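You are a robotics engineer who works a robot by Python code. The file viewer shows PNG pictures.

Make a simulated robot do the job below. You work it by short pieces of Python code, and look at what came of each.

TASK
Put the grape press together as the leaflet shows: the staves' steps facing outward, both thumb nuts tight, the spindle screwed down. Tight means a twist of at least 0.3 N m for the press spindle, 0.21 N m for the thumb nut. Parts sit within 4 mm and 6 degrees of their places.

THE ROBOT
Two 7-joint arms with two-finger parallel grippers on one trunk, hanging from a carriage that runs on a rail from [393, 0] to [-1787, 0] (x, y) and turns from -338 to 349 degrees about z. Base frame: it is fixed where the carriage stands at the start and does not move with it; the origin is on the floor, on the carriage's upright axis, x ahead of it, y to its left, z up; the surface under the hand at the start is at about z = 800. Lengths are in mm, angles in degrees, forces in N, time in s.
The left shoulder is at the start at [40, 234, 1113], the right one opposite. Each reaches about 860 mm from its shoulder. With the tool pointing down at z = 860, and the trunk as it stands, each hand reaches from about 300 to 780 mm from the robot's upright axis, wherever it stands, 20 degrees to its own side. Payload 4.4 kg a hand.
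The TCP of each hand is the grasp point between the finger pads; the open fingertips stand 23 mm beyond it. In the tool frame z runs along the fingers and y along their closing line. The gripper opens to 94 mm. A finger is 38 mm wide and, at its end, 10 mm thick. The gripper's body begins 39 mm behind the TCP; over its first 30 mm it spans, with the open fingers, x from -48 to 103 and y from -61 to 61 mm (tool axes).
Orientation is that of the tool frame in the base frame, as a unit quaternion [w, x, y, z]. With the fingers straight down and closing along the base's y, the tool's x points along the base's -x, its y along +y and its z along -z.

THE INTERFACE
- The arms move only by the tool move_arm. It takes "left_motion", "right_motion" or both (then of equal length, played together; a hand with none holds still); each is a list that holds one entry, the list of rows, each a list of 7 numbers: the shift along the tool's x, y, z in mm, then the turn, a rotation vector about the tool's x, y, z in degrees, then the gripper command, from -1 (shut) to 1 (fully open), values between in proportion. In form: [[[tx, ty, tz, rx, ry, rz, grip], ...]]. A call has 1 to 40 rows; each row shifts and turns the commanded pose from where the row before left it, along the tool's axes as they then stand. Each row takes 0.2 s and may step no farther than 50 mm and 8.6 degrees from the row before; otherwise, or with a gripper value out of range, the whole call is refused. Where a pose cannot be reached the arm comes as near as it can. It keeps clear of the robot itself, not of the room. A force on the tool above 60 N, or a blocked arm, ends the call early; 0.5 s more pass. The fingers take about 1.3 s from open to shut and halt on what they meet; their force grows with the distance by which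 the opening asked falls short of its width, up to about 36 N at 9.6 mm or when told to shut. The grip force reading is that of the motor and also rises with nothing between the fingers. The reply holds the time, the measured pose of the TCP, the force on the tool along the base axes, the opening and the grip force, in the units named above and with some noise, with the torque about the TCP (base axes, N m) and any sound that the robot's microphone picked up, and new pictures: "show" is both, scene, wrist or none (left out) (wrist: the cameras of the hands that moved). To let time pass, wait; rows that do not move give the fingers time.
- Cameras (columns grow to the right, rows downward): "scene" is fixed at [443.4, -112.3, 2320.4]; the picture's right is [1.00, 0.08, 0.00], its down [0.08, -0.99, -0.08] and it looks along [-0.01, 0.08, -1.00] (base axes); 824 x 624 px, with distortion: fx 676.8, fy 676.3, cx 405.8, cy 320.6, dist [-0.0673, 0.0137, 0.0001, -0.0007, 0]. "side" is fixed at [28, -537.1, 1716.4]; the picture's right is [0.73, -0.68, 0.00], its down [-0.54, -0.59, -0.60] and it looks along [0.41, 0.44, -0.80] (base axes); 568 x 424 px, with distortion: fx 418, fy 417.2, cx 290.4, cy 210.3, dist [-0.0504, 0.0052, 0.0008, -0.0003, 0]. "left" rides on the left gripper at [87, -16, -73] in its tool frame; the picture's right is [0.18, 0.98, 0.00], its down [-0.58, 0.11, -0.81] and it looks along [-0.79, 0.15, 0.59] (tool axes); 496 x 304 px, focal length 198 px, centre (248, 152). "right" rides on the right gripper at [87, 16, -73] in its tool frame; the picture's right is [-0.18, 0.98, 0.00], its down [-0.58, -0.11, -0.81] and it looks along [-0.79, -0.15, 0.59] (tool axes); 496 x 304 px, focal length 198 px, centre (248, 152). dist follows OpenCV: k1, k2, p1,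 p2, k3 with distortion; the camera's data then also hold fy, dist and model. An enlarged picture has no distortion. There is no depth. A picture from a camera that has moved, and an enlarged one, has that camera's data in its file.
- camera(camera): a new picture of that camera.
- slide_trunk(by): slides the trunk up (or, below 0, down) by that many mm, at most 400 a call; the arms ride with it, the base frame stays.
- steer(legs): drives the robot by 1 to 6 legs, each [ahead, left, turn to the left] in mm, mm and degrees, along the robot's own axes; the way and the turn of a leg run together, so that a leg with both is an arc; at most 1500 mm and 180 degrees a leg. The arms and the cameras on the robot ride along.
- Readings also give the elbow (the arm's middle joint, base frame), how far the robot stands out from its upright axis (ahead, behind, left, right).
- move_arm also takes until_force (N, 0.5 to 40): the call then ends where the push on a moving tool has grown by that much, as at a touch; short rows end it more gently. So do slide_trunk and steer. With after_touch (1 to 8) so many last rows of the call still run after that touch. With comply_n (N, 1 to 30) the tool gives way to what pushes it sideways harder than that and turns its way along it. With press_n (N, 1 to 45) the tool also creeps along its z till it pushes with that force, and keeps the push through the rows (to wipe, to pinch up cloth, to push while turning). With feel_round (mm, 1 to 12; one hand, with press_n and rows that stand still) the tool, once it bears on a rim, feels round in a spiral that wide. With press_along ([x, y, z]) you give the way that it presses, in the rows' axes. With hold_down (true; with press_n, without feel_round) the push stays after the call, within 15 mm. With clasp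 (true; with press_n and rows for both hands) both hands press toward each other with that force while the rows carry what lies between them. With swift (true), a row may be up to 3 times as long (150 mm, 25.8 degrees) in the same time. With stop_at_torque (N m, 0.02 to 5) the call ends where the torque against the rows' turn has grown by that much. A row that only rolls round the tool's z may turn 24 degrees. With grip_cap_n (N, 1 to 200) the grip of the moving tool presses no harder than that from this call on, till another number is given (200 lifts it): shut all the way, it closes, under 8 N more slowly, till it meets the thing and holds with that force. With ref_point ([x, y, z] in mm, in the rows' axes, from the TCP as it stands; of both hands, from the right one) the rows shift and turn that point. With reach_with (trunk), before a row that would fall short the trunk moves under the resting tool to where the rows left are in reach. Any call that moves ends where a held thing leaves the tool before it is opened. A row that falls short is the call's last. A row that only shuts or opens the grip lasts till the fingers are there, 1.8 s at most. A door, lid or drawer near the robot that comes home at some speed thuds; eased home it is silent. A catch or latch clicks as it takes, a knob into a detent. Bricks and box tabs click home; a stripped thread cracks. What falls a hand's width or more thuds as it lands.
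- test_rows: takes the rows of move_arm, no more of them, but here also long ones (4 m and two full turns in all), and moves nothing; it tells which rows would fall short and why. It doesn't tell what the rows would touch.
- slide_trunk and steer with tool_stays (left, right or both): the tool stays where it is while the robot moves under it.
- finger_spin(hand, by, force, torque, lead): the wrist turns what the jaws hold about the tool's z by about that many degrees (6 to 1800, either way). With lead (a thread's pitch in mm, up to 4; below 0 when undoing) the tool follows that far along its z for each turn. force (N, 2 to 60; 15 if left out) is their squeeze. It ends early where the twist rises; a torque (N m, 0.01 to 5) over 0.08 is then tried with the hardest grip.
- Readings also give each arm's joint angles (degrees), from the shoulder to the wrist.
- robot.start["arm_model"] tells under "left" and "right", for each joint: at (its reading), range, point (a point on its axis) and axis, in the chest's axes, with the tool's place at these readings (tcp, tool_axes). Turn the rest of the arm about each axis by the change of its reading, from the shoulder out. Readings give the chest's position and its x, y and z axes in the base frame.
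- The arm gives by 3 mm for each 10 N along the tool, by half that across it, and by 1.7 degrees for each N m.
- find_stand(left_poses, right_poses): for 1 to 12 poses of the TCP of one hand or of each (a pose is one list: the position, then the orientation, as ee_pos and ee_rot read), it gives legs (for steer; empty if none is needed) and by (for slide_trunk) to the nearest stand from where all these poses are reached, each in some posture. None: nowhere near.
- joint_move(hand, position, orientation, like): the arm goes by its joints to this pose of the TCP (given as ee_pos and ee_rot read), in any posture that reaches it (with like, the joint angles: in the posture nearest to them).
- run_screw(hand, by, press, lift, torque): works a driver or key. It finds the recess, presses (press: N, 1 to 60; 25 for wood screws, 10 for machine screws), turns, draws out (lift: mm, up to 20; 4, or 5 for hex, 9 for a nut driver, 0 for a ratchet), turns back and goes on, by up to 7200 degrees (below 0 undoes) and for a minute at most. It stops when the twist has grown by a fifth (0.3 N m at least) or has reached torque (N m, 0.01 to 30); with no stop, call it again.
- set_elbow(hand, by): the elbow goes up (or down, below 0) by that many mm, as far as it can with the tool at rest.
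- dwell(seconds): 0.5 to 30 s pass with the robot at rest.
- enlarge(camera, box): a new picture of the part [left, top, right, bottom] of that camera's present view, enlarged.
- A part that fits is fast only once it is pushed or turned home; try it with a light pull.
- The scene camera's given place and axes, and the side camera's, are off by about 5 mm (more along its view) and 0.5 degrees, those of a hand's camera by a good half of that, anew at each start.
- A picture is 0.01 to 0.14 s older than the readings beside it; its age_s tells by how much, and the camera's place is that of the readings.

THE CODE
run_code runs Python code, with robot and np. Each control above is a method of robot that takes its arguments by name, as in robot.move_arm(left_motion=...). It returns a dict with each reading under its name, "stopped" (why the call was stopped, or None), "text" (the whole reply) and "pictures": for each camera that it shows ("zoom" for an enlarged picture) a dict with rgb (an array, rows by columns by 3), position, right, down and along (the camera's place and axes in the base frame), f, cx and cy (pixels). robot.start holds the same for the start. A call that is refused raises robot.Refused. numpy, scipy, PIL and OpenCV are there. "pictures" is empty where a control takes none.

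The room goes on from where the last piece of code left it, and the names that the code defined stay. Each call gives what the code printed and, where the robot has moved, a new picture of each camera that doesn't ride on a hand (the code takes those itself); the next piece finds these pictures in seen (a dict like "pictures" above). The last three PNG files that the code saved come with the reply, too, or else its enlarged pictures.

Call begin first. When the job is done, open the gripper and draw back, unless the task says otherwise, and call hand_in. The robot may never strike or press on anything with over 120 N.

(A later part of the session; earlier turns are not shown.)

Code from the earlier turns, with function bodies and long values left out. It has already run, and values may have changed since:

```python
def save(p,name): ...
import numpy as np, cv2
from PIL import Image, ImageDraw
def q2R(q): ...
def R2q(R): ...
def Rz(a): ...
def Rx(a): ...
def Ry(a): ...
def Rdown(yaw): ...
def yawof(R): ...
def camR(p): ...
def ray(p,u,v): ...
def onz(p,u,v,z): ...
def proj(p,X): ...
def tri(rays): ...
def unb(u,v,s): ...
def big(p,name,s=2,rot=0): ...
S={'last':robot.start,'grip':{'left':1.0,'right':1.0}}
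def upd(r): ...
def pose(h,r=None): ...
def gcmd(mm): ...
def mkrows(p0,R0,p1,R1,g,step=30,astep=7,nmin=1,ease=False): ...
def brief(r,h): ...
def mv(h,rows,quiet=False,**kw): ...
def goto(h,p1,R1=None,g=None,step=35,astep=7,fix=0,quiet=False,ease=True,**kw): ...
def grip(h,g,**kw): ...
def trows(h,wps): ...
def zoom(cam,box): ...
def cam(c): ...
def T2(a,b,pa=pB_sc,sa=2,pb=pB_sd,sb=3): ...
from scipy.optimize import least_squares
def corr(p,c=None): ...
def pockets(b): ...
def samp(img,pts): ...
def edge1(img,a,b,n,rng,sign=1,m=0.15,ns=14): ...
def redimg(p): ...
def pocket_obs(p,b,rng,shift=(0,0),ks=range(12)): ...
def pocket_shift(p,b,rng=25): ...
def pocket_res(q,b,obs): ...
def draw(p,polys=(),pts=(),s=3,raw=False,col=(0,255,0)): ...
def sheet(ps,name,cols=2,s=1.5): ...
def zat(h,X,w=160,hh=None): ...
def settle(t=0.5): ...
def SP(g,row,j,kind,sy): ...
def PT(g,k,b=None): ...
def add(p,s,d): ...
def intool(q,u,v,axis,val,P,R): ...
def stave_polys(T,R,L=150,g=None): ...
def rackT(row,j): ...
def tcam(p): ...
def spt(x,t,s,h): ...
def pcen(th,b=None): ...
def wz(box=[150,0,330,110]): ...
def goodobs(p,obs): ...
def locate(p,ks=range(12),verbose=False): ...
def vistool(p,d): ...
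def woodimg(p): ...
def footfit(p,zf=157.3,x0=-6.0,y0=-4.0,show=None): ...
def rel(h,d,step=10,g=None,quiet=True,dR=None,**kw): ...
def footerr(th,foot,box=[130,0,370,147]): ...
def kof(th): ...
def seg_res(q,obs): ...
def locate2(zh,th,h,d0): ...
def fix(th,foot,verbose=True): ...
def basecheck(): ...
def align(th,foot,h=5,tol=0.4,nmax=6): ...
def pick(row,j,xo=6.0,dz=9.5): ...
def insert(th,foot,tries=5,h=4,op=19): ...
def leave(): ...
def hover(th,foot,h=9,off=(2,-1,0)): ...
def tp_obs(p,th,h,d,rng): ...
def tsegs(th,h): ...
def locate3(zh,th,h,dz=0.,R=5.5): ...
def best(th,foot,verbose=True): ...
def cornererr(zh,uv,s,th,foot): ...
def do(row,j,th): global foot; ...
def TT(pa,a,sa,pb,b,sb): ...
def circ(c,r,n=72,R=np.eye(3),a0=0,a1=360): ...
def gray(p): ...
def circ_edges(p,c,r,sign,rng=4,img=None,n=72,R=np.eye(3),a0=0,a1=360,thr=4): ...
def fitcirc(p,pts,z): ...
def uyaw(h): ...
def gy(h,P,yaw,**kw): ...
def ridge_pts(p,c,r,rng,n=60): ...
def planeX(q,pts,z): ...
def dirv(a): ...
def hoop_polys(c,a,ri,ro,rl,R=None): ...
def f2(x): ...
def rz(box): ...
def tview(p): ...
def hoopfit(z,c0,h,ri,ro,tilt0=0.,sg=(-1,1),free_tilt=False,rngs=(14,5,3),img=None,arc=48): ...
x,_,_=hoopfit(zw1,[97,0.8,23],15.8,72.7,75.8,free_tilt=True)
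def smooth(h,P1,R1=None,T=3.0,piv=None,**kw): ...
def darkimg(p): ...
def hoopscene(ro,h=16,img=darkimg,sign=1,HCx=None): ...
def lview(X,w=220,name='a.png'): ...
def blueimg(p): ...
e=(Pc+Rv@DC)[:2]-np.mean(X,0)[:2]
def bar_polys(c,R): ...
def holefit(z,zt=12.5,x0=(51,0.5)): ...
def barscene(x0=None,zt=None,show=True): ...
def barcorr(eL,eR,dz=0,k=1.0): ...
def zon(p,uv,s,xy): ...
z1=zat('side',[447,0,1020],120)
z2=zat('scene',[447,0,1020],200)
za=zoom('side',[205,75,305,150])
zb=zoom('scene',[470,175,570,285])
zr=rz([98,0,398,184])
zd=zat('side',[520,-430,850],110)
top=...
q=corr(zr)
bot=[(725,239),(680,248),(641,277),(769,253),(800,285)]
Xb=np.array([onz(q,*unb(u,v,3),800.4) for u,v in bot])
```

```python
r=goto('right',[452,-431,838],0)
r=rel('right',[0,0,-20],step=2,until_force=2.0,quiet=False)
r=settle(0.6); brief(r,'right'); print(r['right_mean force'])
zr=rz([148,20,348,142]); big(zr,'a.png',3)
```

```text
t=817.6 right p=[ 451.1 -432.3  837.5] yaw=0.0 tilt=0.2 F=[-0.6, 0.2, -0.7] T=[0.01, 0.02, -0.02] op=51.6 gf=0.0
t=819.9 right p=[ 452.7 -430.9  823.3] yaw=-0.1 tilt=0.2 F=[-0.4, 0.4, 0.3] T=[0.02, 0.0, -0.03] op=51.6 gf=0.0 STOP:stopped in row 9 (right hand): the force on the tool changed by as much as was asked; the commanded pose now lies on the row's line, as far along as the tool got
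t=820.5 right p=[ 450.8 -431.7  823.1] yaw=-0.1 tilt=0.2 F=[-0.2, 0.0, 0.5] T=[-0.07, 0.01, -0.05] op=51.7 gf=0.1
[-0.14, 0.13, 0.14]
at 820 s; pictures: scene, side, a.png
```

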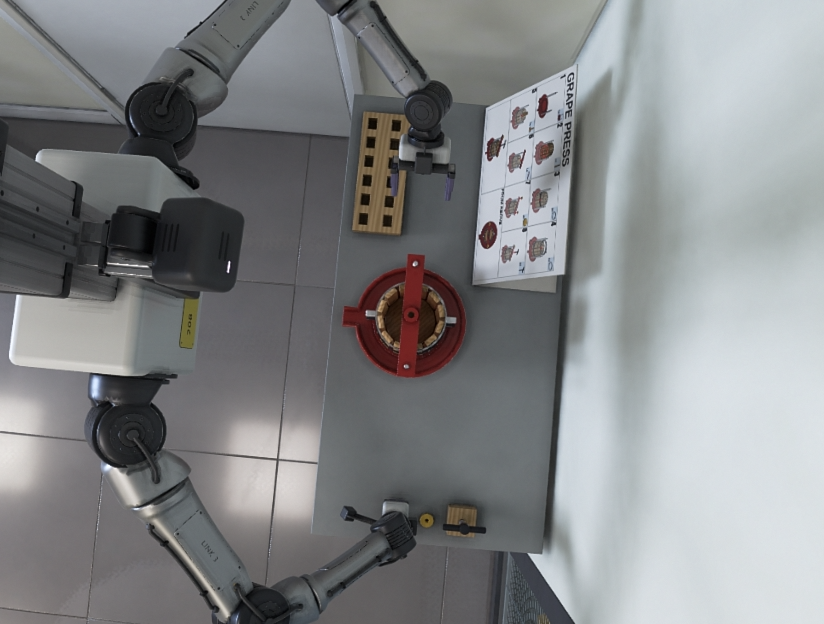

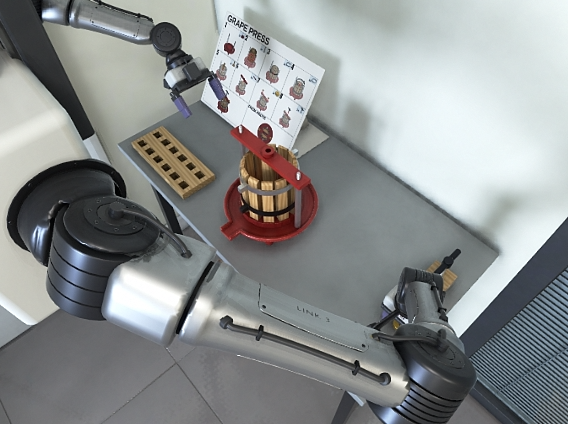

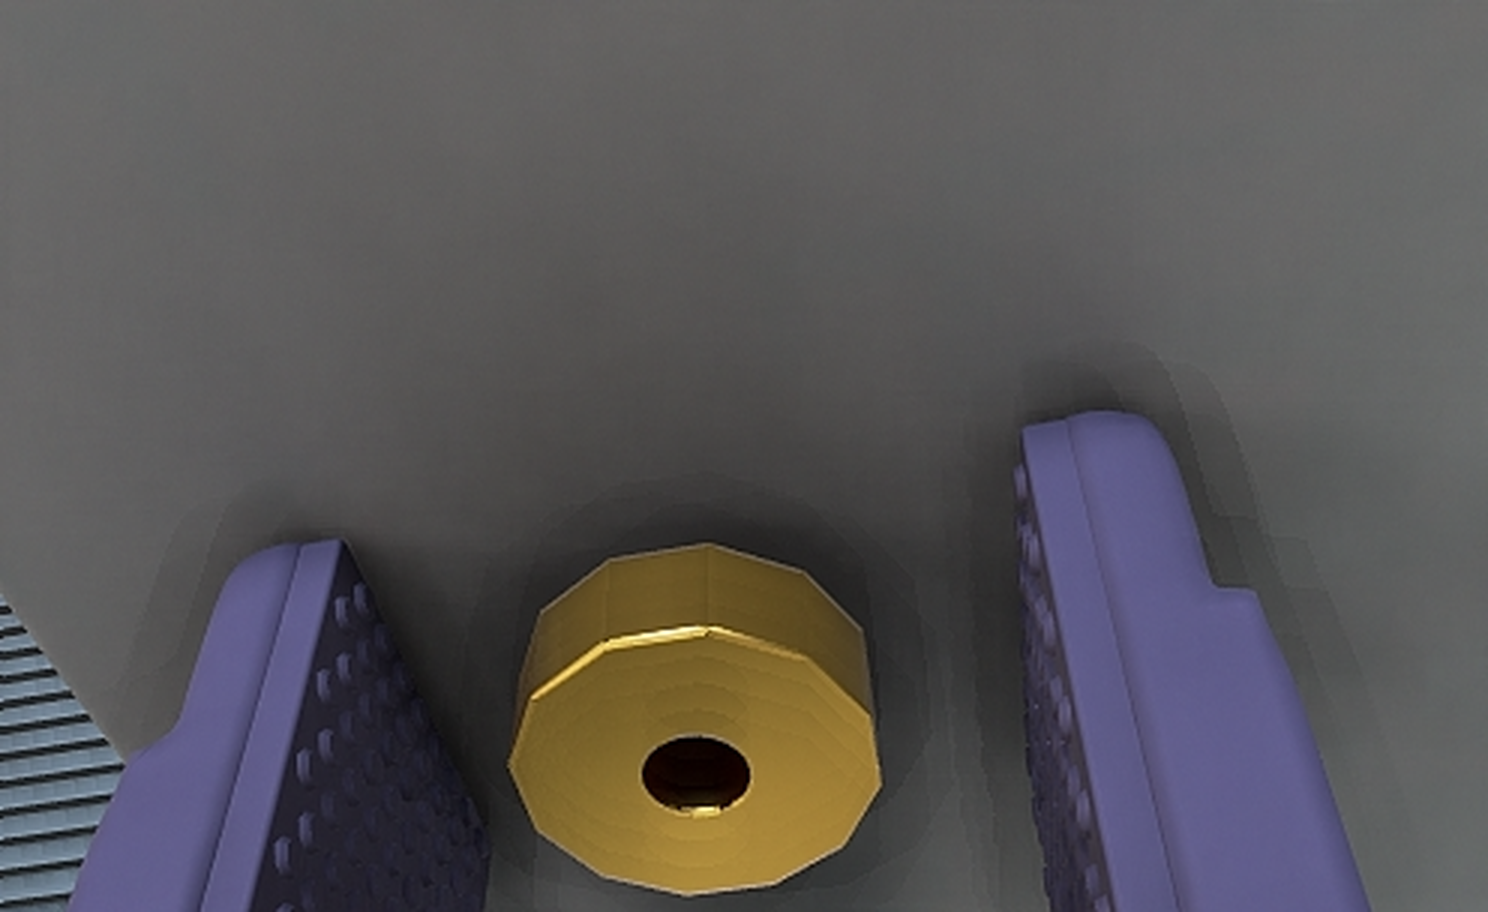

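```python
q=tview(zr)
top=[(709,632),(606,645),(531,700),(510,765),(537,832),(607,878),(690,896),(775,885),(846,847),(881,783),(871,713),(808,660)]
for z in (10,11,12,13,14):
    X=np.array([onz(q,*unb(u,v,3),z) for u,v in top]); c=X.mean(0)
    print(z,c,np.hypot(*(X-c)[:,:2].T).mean().round(2),np.hypot(*(X-c)[:,:2].T).std().round(2), np.round(np.degrees(np.arctan2((X-c)[:,1],(X-c)[:,0]))%30,0).mean(), onz(q,*unb(696,775,3),z))
bot=[(708,544),(610,560),(541,611),(805,572),(863,630)]
for z in (22,23,24):
    Xb=np.array([onz(q,*unb(u,v,3),z) for u,v in bot])
    s=least_squares(lambda x:np.hypot(Xb[:,0]-x[0],Xb[:,1]-x[1])-15.53,[0,0]); print(z,s.x,s.fun)
print('finger tips',[onz(q,*unb(u,v,3),23) for u,v in [(343,540),(1024,428),(487,835)]])
```

```text
10 [-1.51 -1.25 10.  ] 15.54 0.12 14.916666666666666 [-1.32 -1.36 10.  ]
11 [-2.5  -1.48 11.  ] 15.72 0.12 14.916666666666666 [-2.31 -1.59 11.  ]
12 [-3.49 -1.71 12.  ] 15.9 0.12 14.916666666666666 [-3.3  -1.82 12.  ]
13 [-4.49 -1.94 13.  ] 16.08 0.12 14.916666666666666 [-4.29 -2.06 13.  ]
14 [-5.48 -2.17 14.  ] 16.26 0.12 14.916666666666666 [-5.28 -2.29 14.  ]
22 [-2.62 -1.6 ] [-0.08 -0.06  0.15  0.    0.12]
23 [-3.32 -1.75] [-0.12 -0.07  0.22 -0.01  0.18]
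24 [-4.01 -1.91] [-0.16 -0.08  0.28 -0.02  0.24]
finger tips [array([ 17.56, -26.75,  23.  ]), array([17.34, 27.91, 23.  ]), array([-18.52, -26.81,  23.  ])]
at 820 s; pictures: none, as the robot has not moved
```

```python
def yel(p):
    a=p['rgb'].astype(float); return (a[...,0]+a[...,1])/2-a[...,2]
def ngon(c,R,ph,n=12):
    a=np.radians(ph+np.arange(n+1)*360/n); return np.c_[c[0]+R*np.cos(a),c[1]+R*np.sin(a),np.full(n+1,c[2])]
import cv2
def nutfit(p,x0,H=11.0,R=15.9,fixz=None,show=None):
    """silhouette fit of 12-gon prism in tool frame; x0=(x,y,ztop,phase)"""
    q=tview(p); Y=cv2.GaussianBlur(yel(p),(0,0),0.8); m=(Y>22).astype(np.uint8)
    m=cv2.morphologyEx(m,cv2.MORPH_CLOSE,np.ones((3,3),np.uint8))
    n,lab,st,ce=cv2.connectedComponentsWithStats(m); u0,v0=proj(q,[[x0[0]+9,x0[1],x0[2]]])[0]
    k=lab[int(v0),int(u0)]
    if k==0: k=1+np.argmax(st[1:,4])
    cs,_=cv2.findContours((lab==k).astype(np.uint8),cv2.RETR_EXTERNAL,cv2.CHAIN_APPROX_NONE); C=max(cs,key=len)[:,0,:].astype(float)
    Hh,W=m.shape; C=C[(C[:,0]>1)&(C[:,1]>1)&(C[:,0]<W-2)&(C[:,1]<Hh-2)]
    def hull(x):
        z=x[2] if fixz is None else fixz
        P=proj(q,np.r_[ngon([x[0],x[1],z],R,x[3])[:-1],ngon([x[0],x[1],z+H],R,x[3])[:-1]]); return cv2.convexHull(np.array(P,np.float32))
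    def res(x):
        h=hull(x); return np.array([cv2.pointPolygonTest(h,(float(u),float(v)),True)-0.5 for u,v in C[::2]])
    best=None
    for ph in (0,10,20):
        s=least_squares(res,[x0[0],x0[1],x0[2],x0[3]+ph],loss='cauchy',f_scale=0.7,diff_step=None,x_scale=1,jac=lambda x:np.array([(res(x+d)-res(x-d))/0.1 for d in np.eye(4)*0.05]).T)
        if best is None or s.cost<best.cost: best=s
    x=best.x.copy(); 
    if fixz is not None: x[2]=fixz
    if show:
        im=cv2.resize(p['rgb'],None,fx=3,fy=3,interpolation=cv2.INTER_CUBIC); cv2.polylines(im,[((hull(x)+0.5)*3-0.5).round().astype(np.int32)],True,(0,255,0),1); Image.fromarray(im).save(show)
    return x,round(float(np.median(np.abs(best.fun))),2)
print(nutfit(zr,[-3,-2,12,15],show='b.png'),nutfit(zr,[-3,-2,12,15],fixz=12))
r=rel('right',[0,0,1.5]); r=rel('right',[3.0,-2.3,0]); settle(0.5)
zr=rz([148,40,348,162]); print(nutfit(zr,[0,0,13.5,15],show='a.png'),nutfit(zr,[0,0,13.5,15],fixz=13.5)); print(pose('right')[0])
```

```text
(array([-3.8 , -1.94, 12.13, 44.88]), 0.35) (array([-3.69, -1.91, 12.  , 14.89]), 0.34)
(array([-0.18, -0.25, 13.34, 14.58]), 0.31) (array([-0.3 , -0.29, 13.5 , 44.6 ]), 0.33)
[ 455.5 -434.9  824.7]
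at 822 s; pictures: scene, side, b.png, a.png
```

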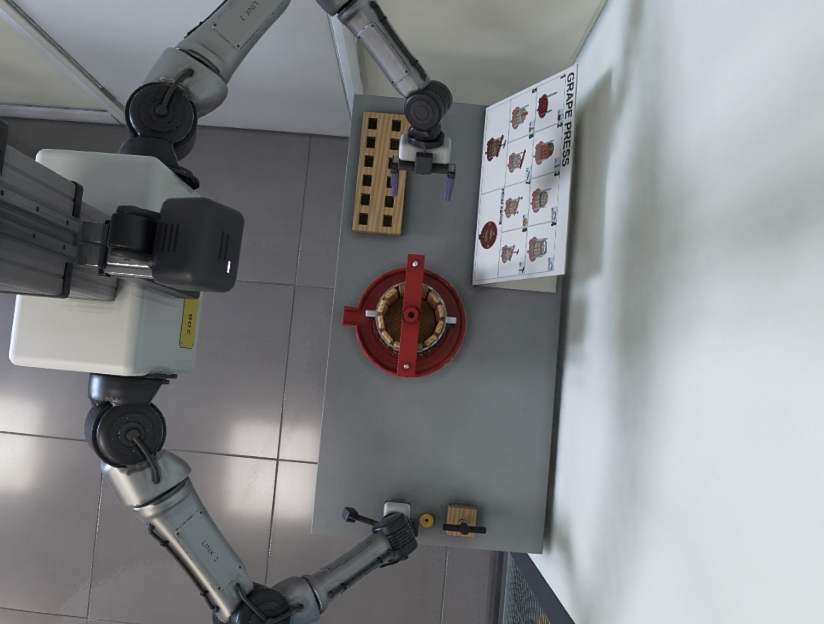

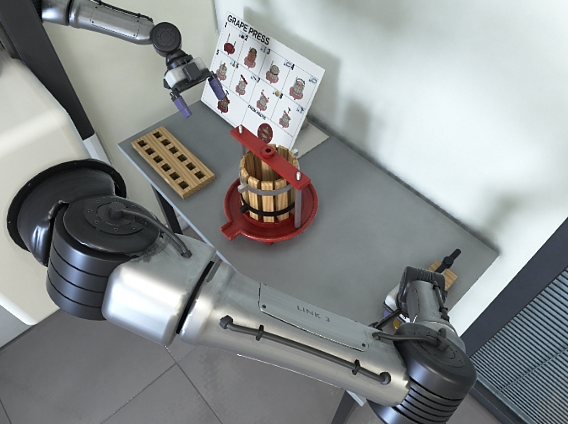

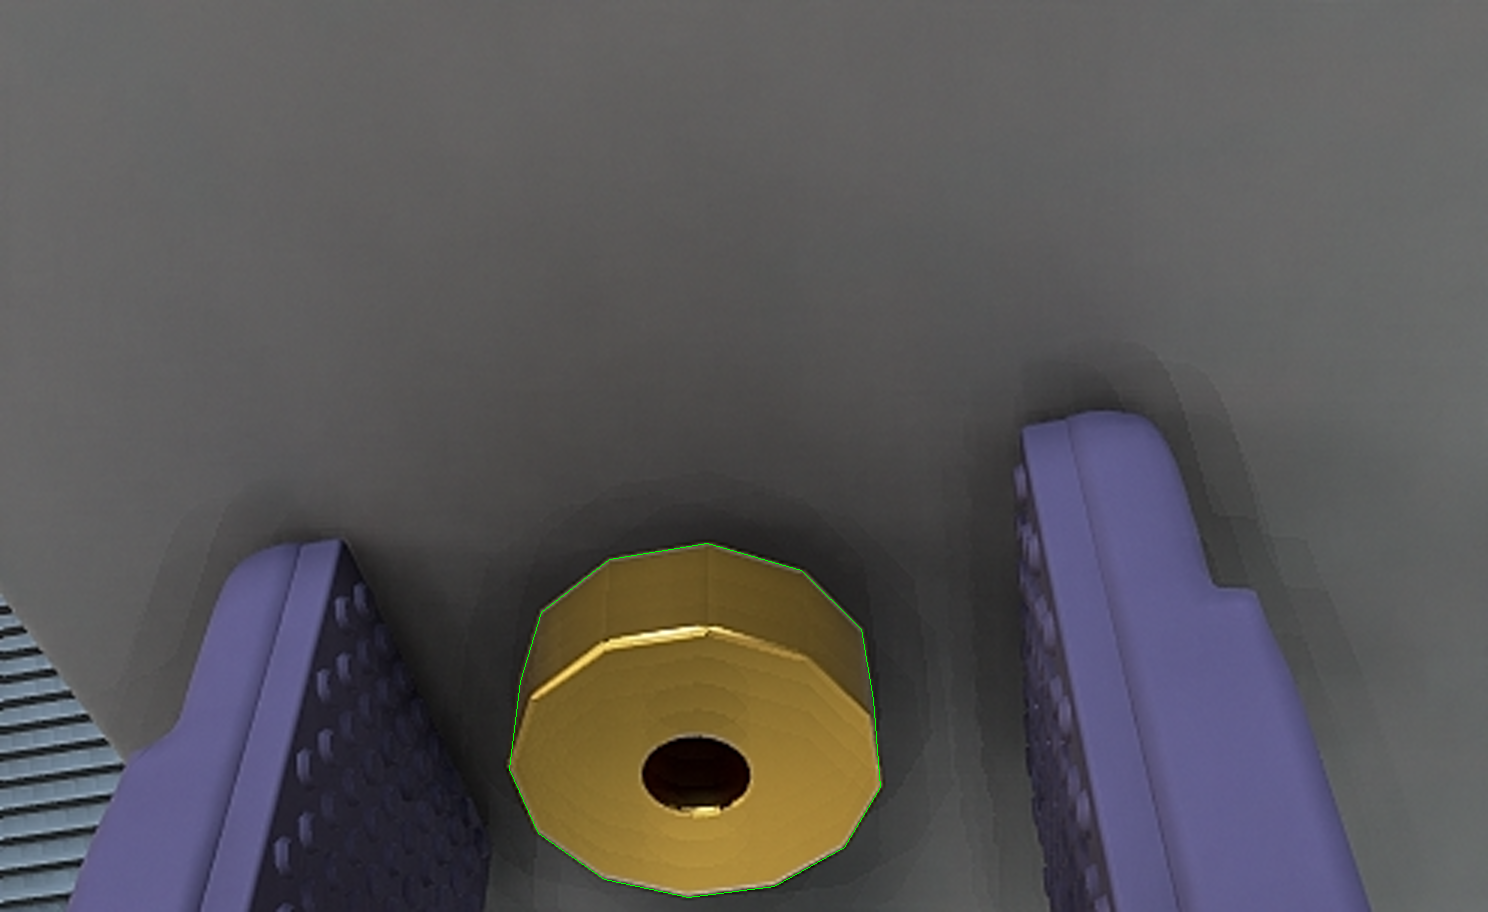

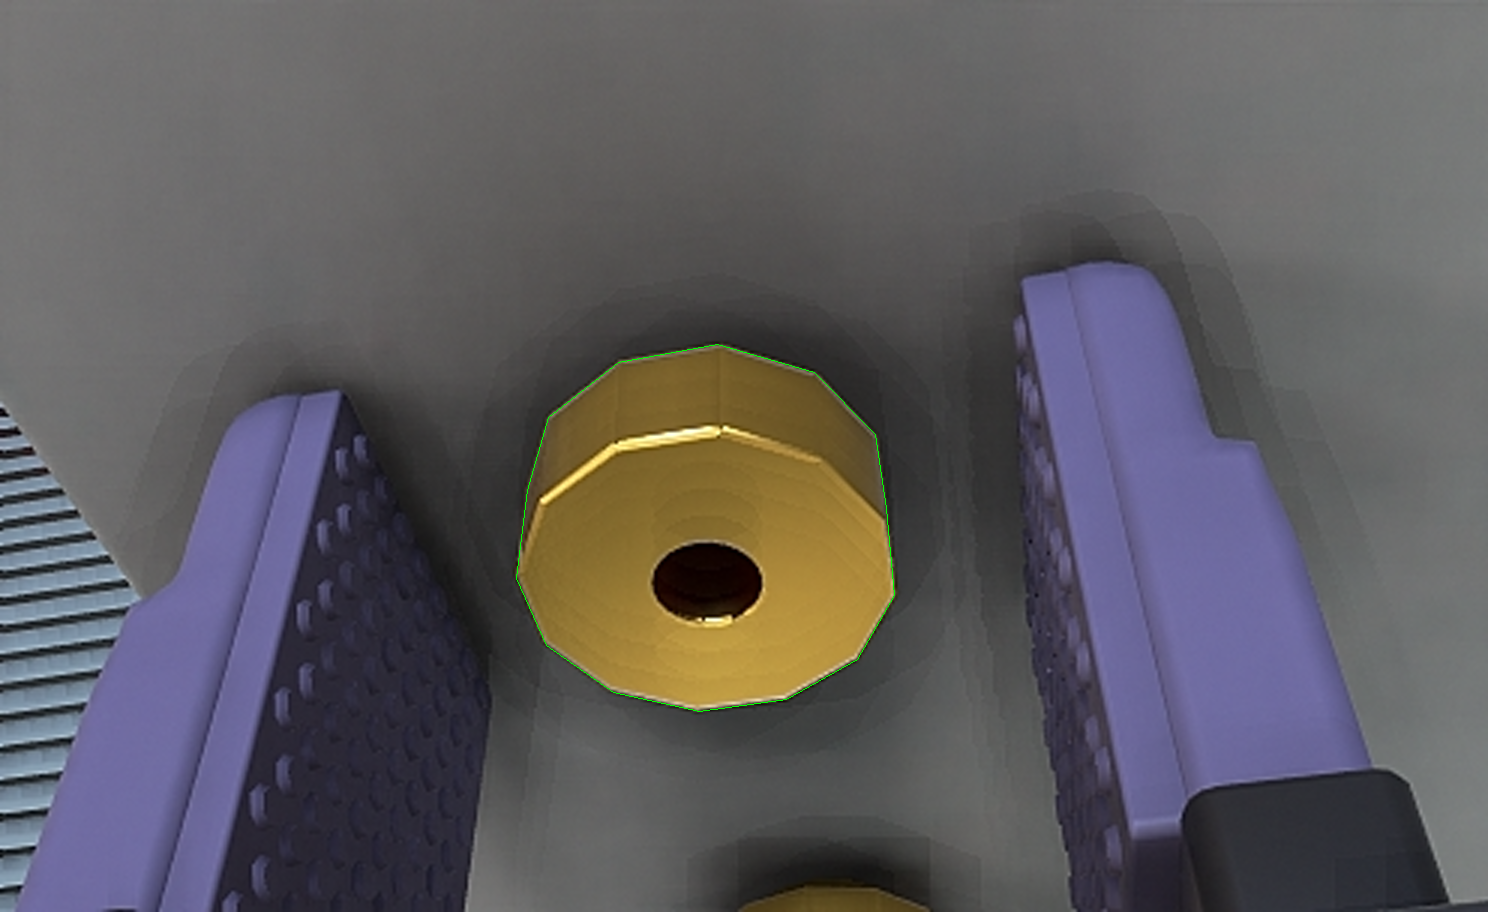

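```python
r=grip('right',-1.0)
r=rel('right',[0,0,40],step=8,quiet=False); settle(0.5)
zr=rz([148,40,348,162]); big(zr,'a.png',3); print(nutfit(zr,[0,0.6,13.5,15],show='b.png'),nutfit(zr,[0,0.6,13.5,15],fixz=13.4))
```

```text
t=823.0 right p=[ 455.4 -435.   824.7] yaw=-0.1 tilt=0.2 F=[0.0, -0.2, 0.1] T=[-0.02, 0.05, 0.03] op=27.8 gf=36.4
t=824.4 right p=[ 453.5 -434.1  864.3] yaw=-0.1 tilt=0.2 F=[-0.3, -0.4, -0.5] T=[0.0, -0.04, 0.0] op=27.7 gf=36.1
(array([-0.85, -0.39, 14.15, 16.17]), 2.27) (array([-0.26, -0.1 , 13.4 , 15.21]), 2.38)
at 825 s; pictures: scene, side, a.png, b.png
```

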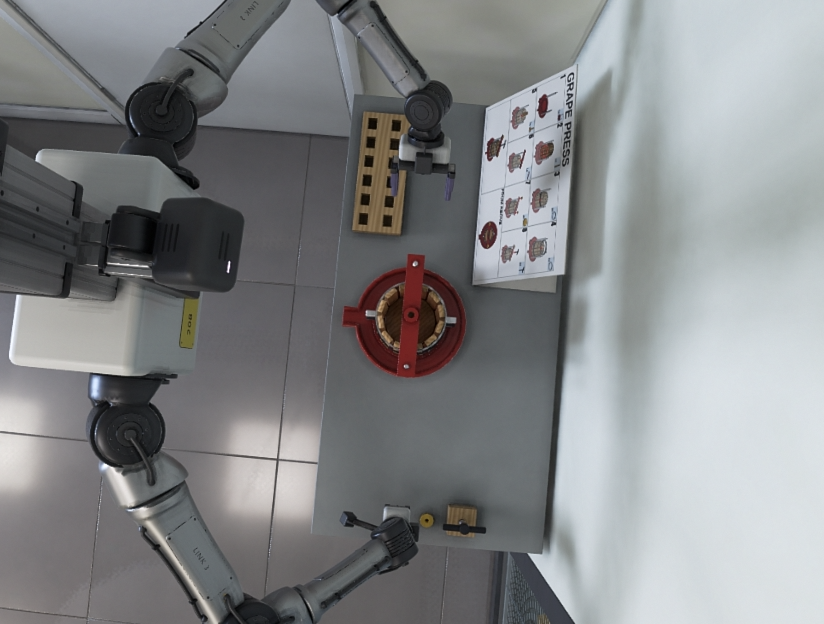

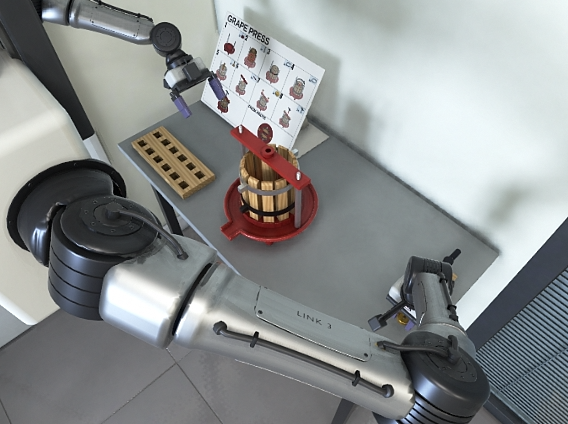

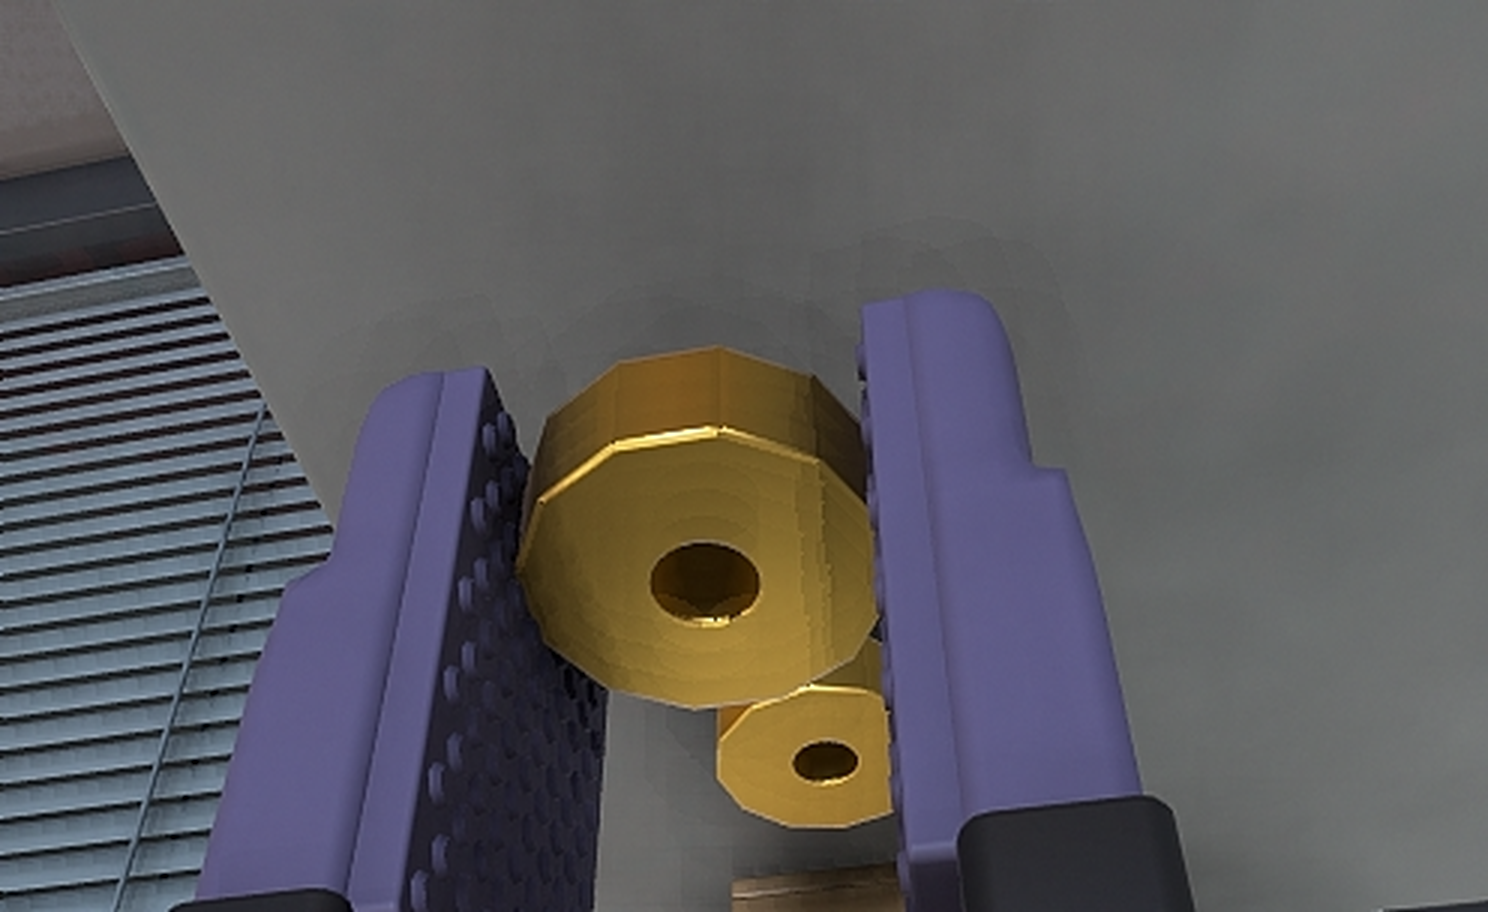

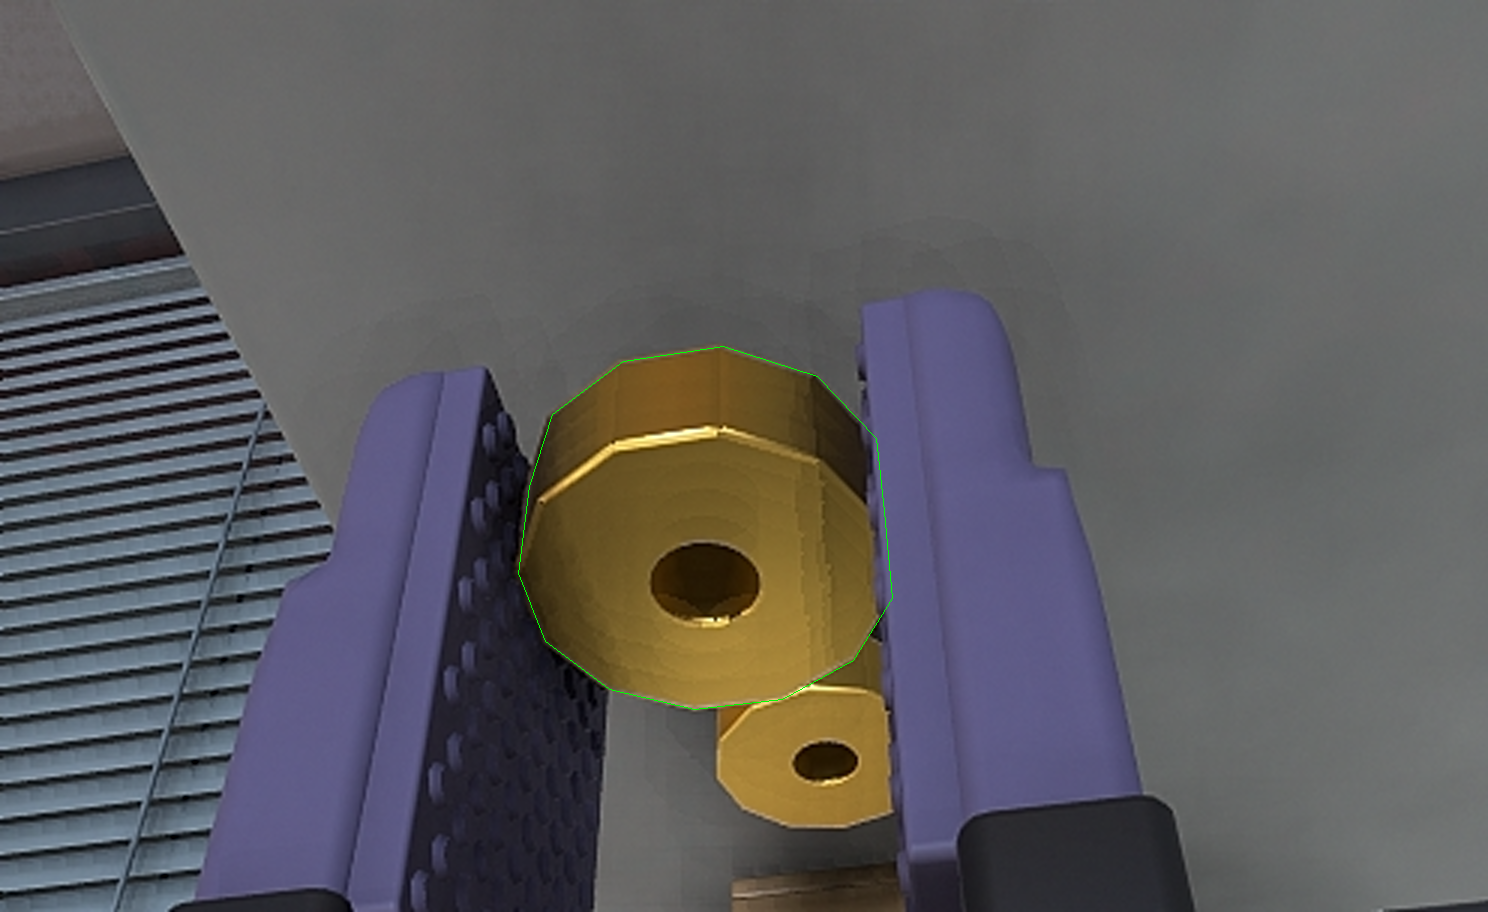

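```python
zl=zat('left',[447,101.4,1034],40); Image.fromarray(zl['rgb']).rotate(180).resize((1488,912),Image.LANCZOS).save('c.png'); zl0=zl
r=goto('right',[450,-420,1120],0)
r=gy('right',[447,-100,1130],90)
r=gy('right',[447,101.4,1125],180)
r=goto('right',[447,101.4,1091],180,step=10); settle(0.5)
print(S['last']['right_joint angles'],robot.start['arm_model']['right'].keys() if hasattr(robot.start['arm_model']['right'],'keys') else '')
zr=rz([148,20,348,142]); big(zr,'a.png',3)
zl=lview([447,101.4,1050],120,'b.png')
```

```text
t=827.4 right p=[ 451.3 -420.2 1119.2] yaw=-0.1 tilt=0.3 F=[0.4, 0.0, -1.0] T=[-0.02, 0.02, 0.02] op=27.7 gf=36.2
t=830.8 right p=[ 444.1 -100.1 1129.9] yaw=90.0 tilt=0.3 F=[0.7, 0.8, -1.7] T=[0.01, 0.0, 0.03] op=27.7 gf=36.1
t=834.3 right p=[ 447.3  102.5 1124.9] yaw=-179.9 tilt=0.1 F=[0.1, -0.2, -0.6] T=[0.04, -0.01, 0.04] op=27.7 gf=35.5
t=836.0 right p=[ 447.2  100.9 1090.6] yaw=-179.9 tilt=0.1 F=[0.3, -0.5, 0.4] T=[0.01, -0.02, 0.02] op=27.7 gf=35.7
[83.2, 2.9, -95.3, 91.7, 82.9, -84.6, -90.6] dict_keys(['at', 'range', 'point', 'axis', 'slides', 'tcp', 'tool_axes'])
at 836 s; pictures: scene, side, c.png, a.png, b.png
```

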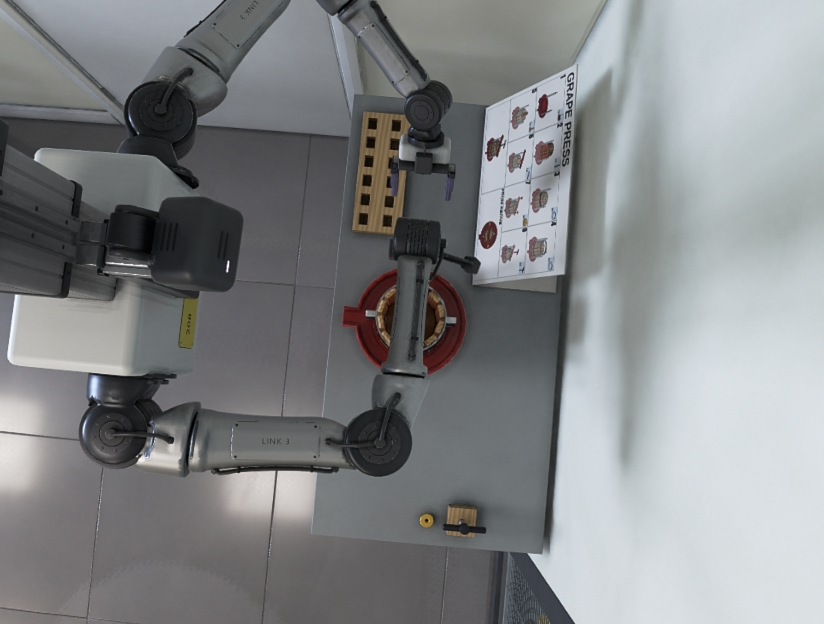

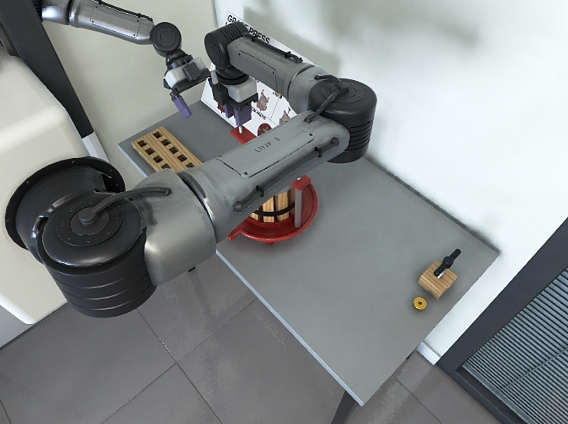

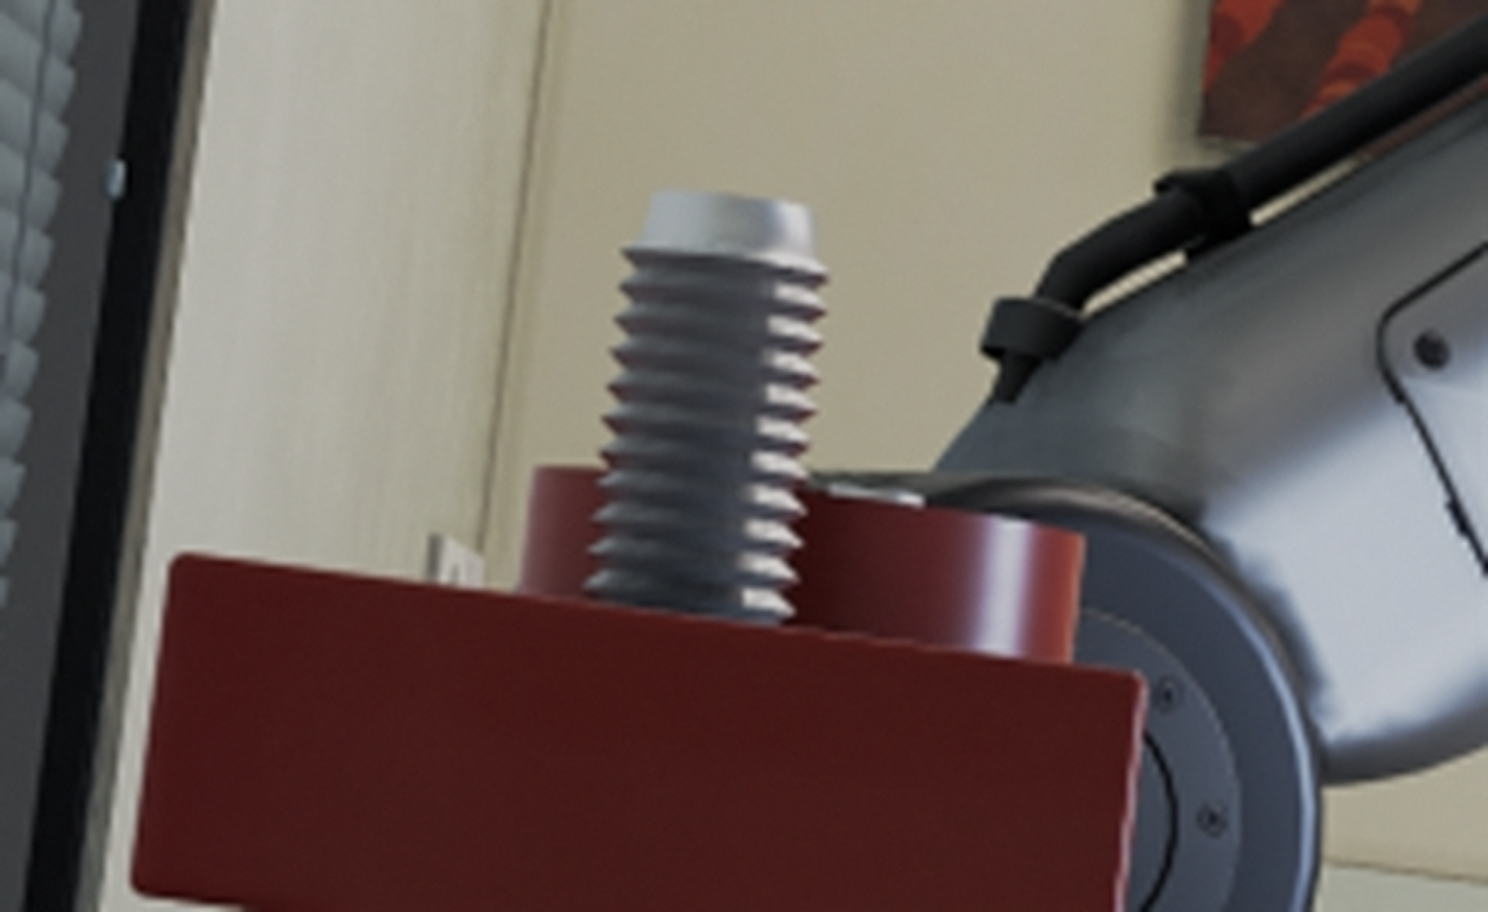

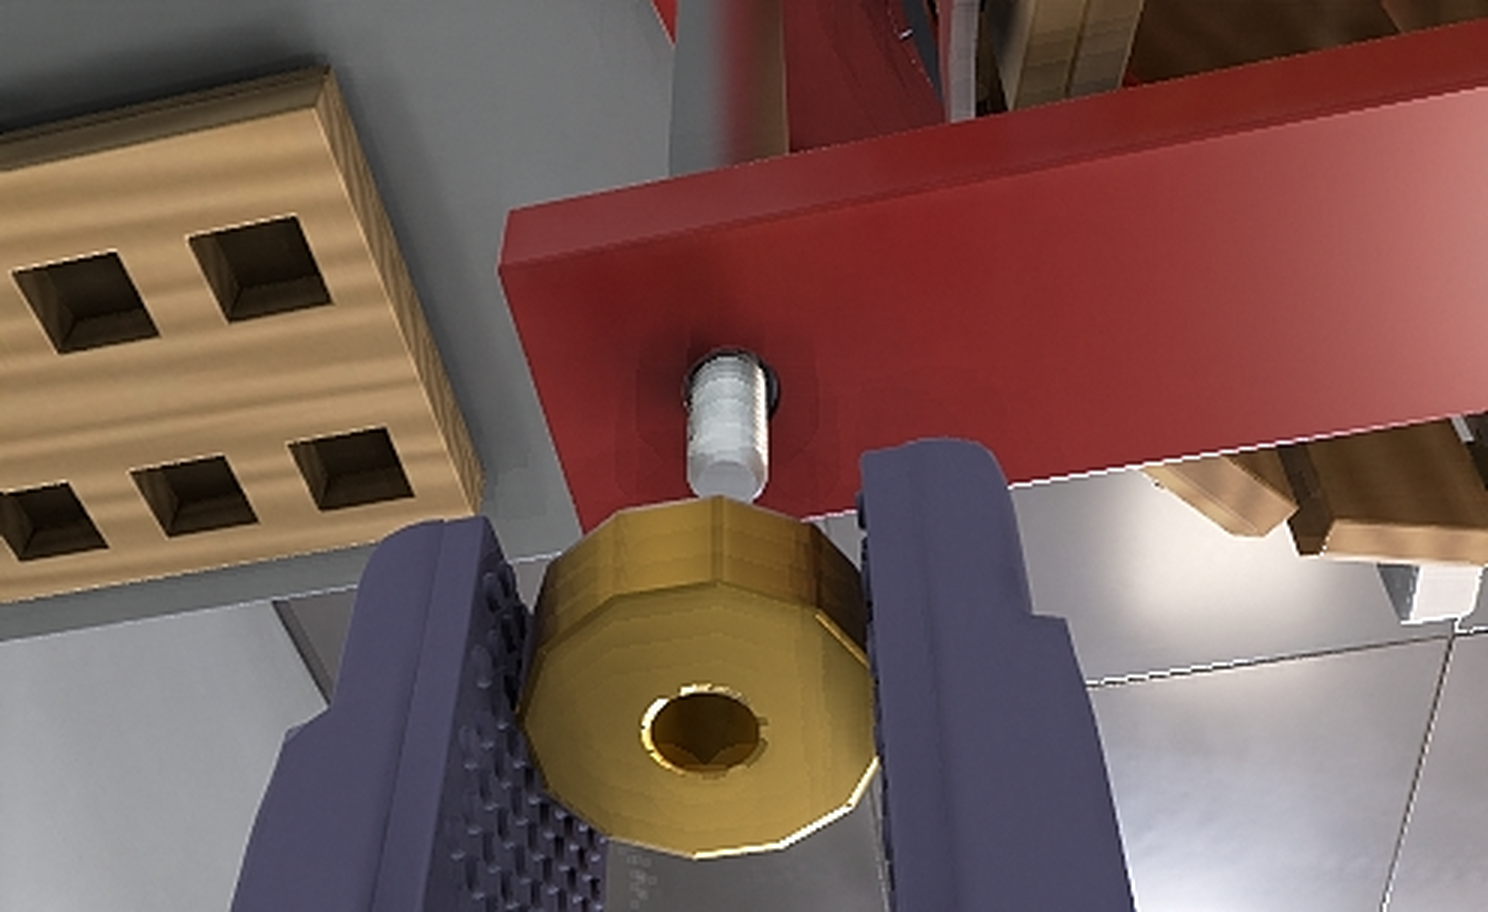

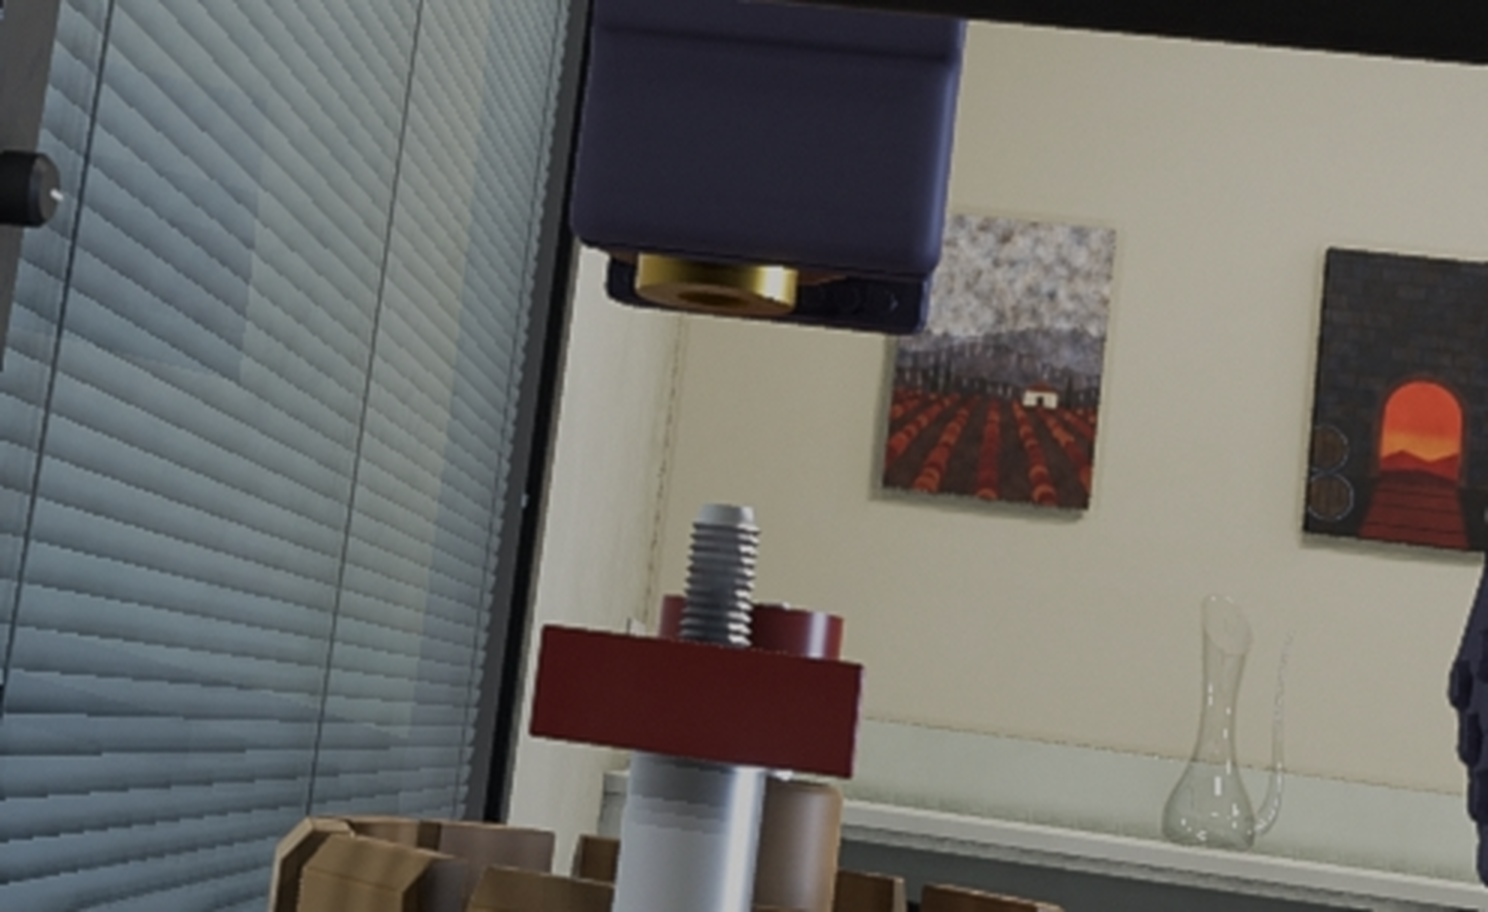

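```python
r=goto('right',[447,101,1130],180)
r=gy('right',[447,-150,1130],90)
r=gy('right',[449,-330,1060],0)
r=goto('right',[449,-330,835],0)
r=rel('right',[0,0,-16],step=1.5,until_force=2.0,quiet=False)
r=grip('right',gcmd(46)); settle(0.4)
zr=rz([148,40,348,162]); x,e=nutfit(zr,[5,0.8,8,15],H=10.3,R=15.0,show='a.png'); print(x,e)
```

```text
t=837.6 right p=[ 447.7  101.1 1130.8] yaw=180.0 tilt=0.1 F=[-0.2, -0.1, -0.6] T=[0.03, -0.01, 0.02] op=27.7 gf=35.7
t=841.0 right p=[ 446.2 -151.  1127.5] yaw=90.2 tilt=0.4 F=[-0.4, 0.3, -1.3] T=[0.04, -0.03, 0.0] op=27.7 gf=35.9
t=844.4 right p=[ 449.6 -328.9 1059.2] yaw=0.2 tilt=0.3 F=[0.0, -0.1, -2.2] T=[0.01, 0.02, 0.03] op=27.7 gf=35.3
t=846.7 right p=[ 450.5 -330.3  836.8] yaw=-0.2 tilt=0.3 F=[0.2, 0.8, -0.6] T=[-0.03, 0.01, 0.03] op=27.7 gf=36.1
t=849.1 right p=[ 450.3 -331.9  824. ] yaw=-0.2 tilt=0.3 F=[0.4, 0.0, 0.6] T=[0.0, 0.02, -0.01] op=27.1 gf=36.2 STOP:stopped in row 10 (right hand): the force on the tool changed by as much as was asked; the commanded pose now lies on the row's line, as far along as the tool got
t=849.9 right p=[ 450.3 -330.6  823.6] yaw=-0.2 tilt=0.3 F=[0.3, -0.3, 0.3] T=[-0.02, 0.01, -0.02] op=46.1 gf=0.2
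Traceback (most recent call last):
  File "code86", line 6, in <module>
    r=grip('right',gcmd(46)); settle(0.4)
                              ~~~~~~^^^^^
  File "code11", line 2, in settle
    def settle(t=0.5): return upd(robot.dwell(seconds=t))
                                  ~~~~~~~~~~~^^^^^^^^^^^
Refused: 0.4 is not a number from 0.5 to 30
at 850 s; pictures: scene, side
```

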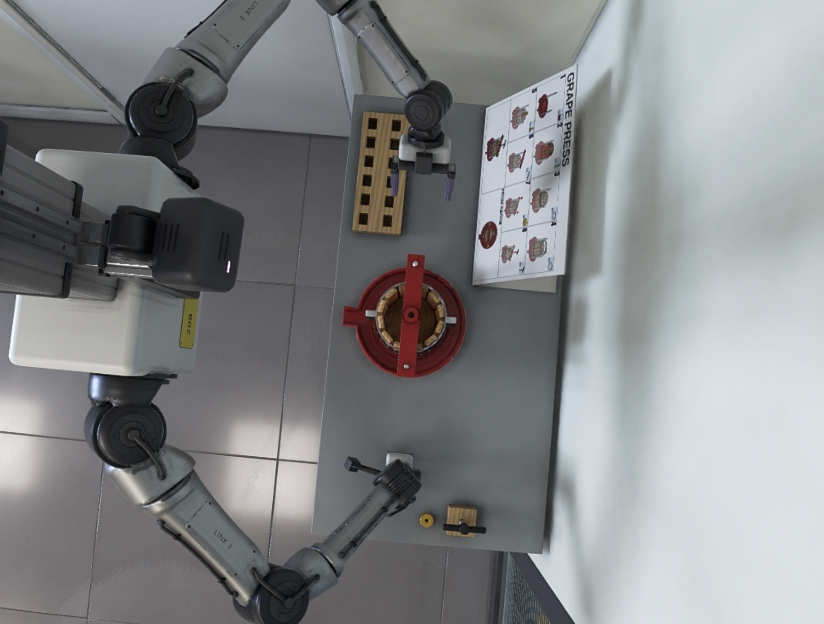

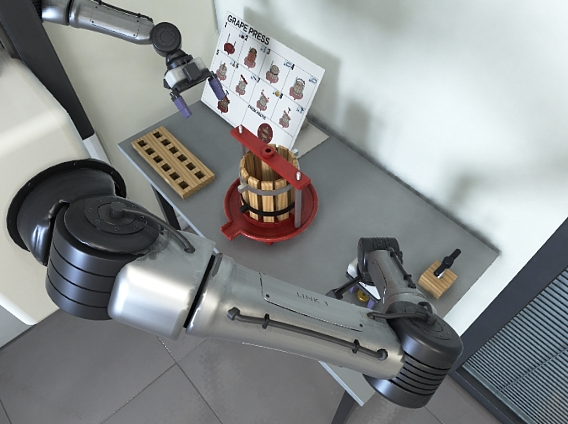

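```python
settle(0.5)
zr=rz([148,40,348,162]); x,e=nutfit(zr,[5,0.8,8,15],H=10.3,R=15.0,show='a.png'); print(x,e)
r=rel('right',[0,0,2.5]); r=rel('right',[-x[0],x[1]-0.7,0]); settle(0.5)
zr=rz([148,40,348,162]); x,e=nutfit(zr,[0,0.8,10.5,15],H=10.3,R=15.0,show='b.png'); print(x,e,pose('right')[0])
```

```text
[ 4.94  0.26  7.97 24.68] 0.38
[ 0.    0.63 10.94 24.09] 0.42 [ 445.6 -330.9  827.3]
at 852 s; pictures: scene, side, a.png, b.png
```

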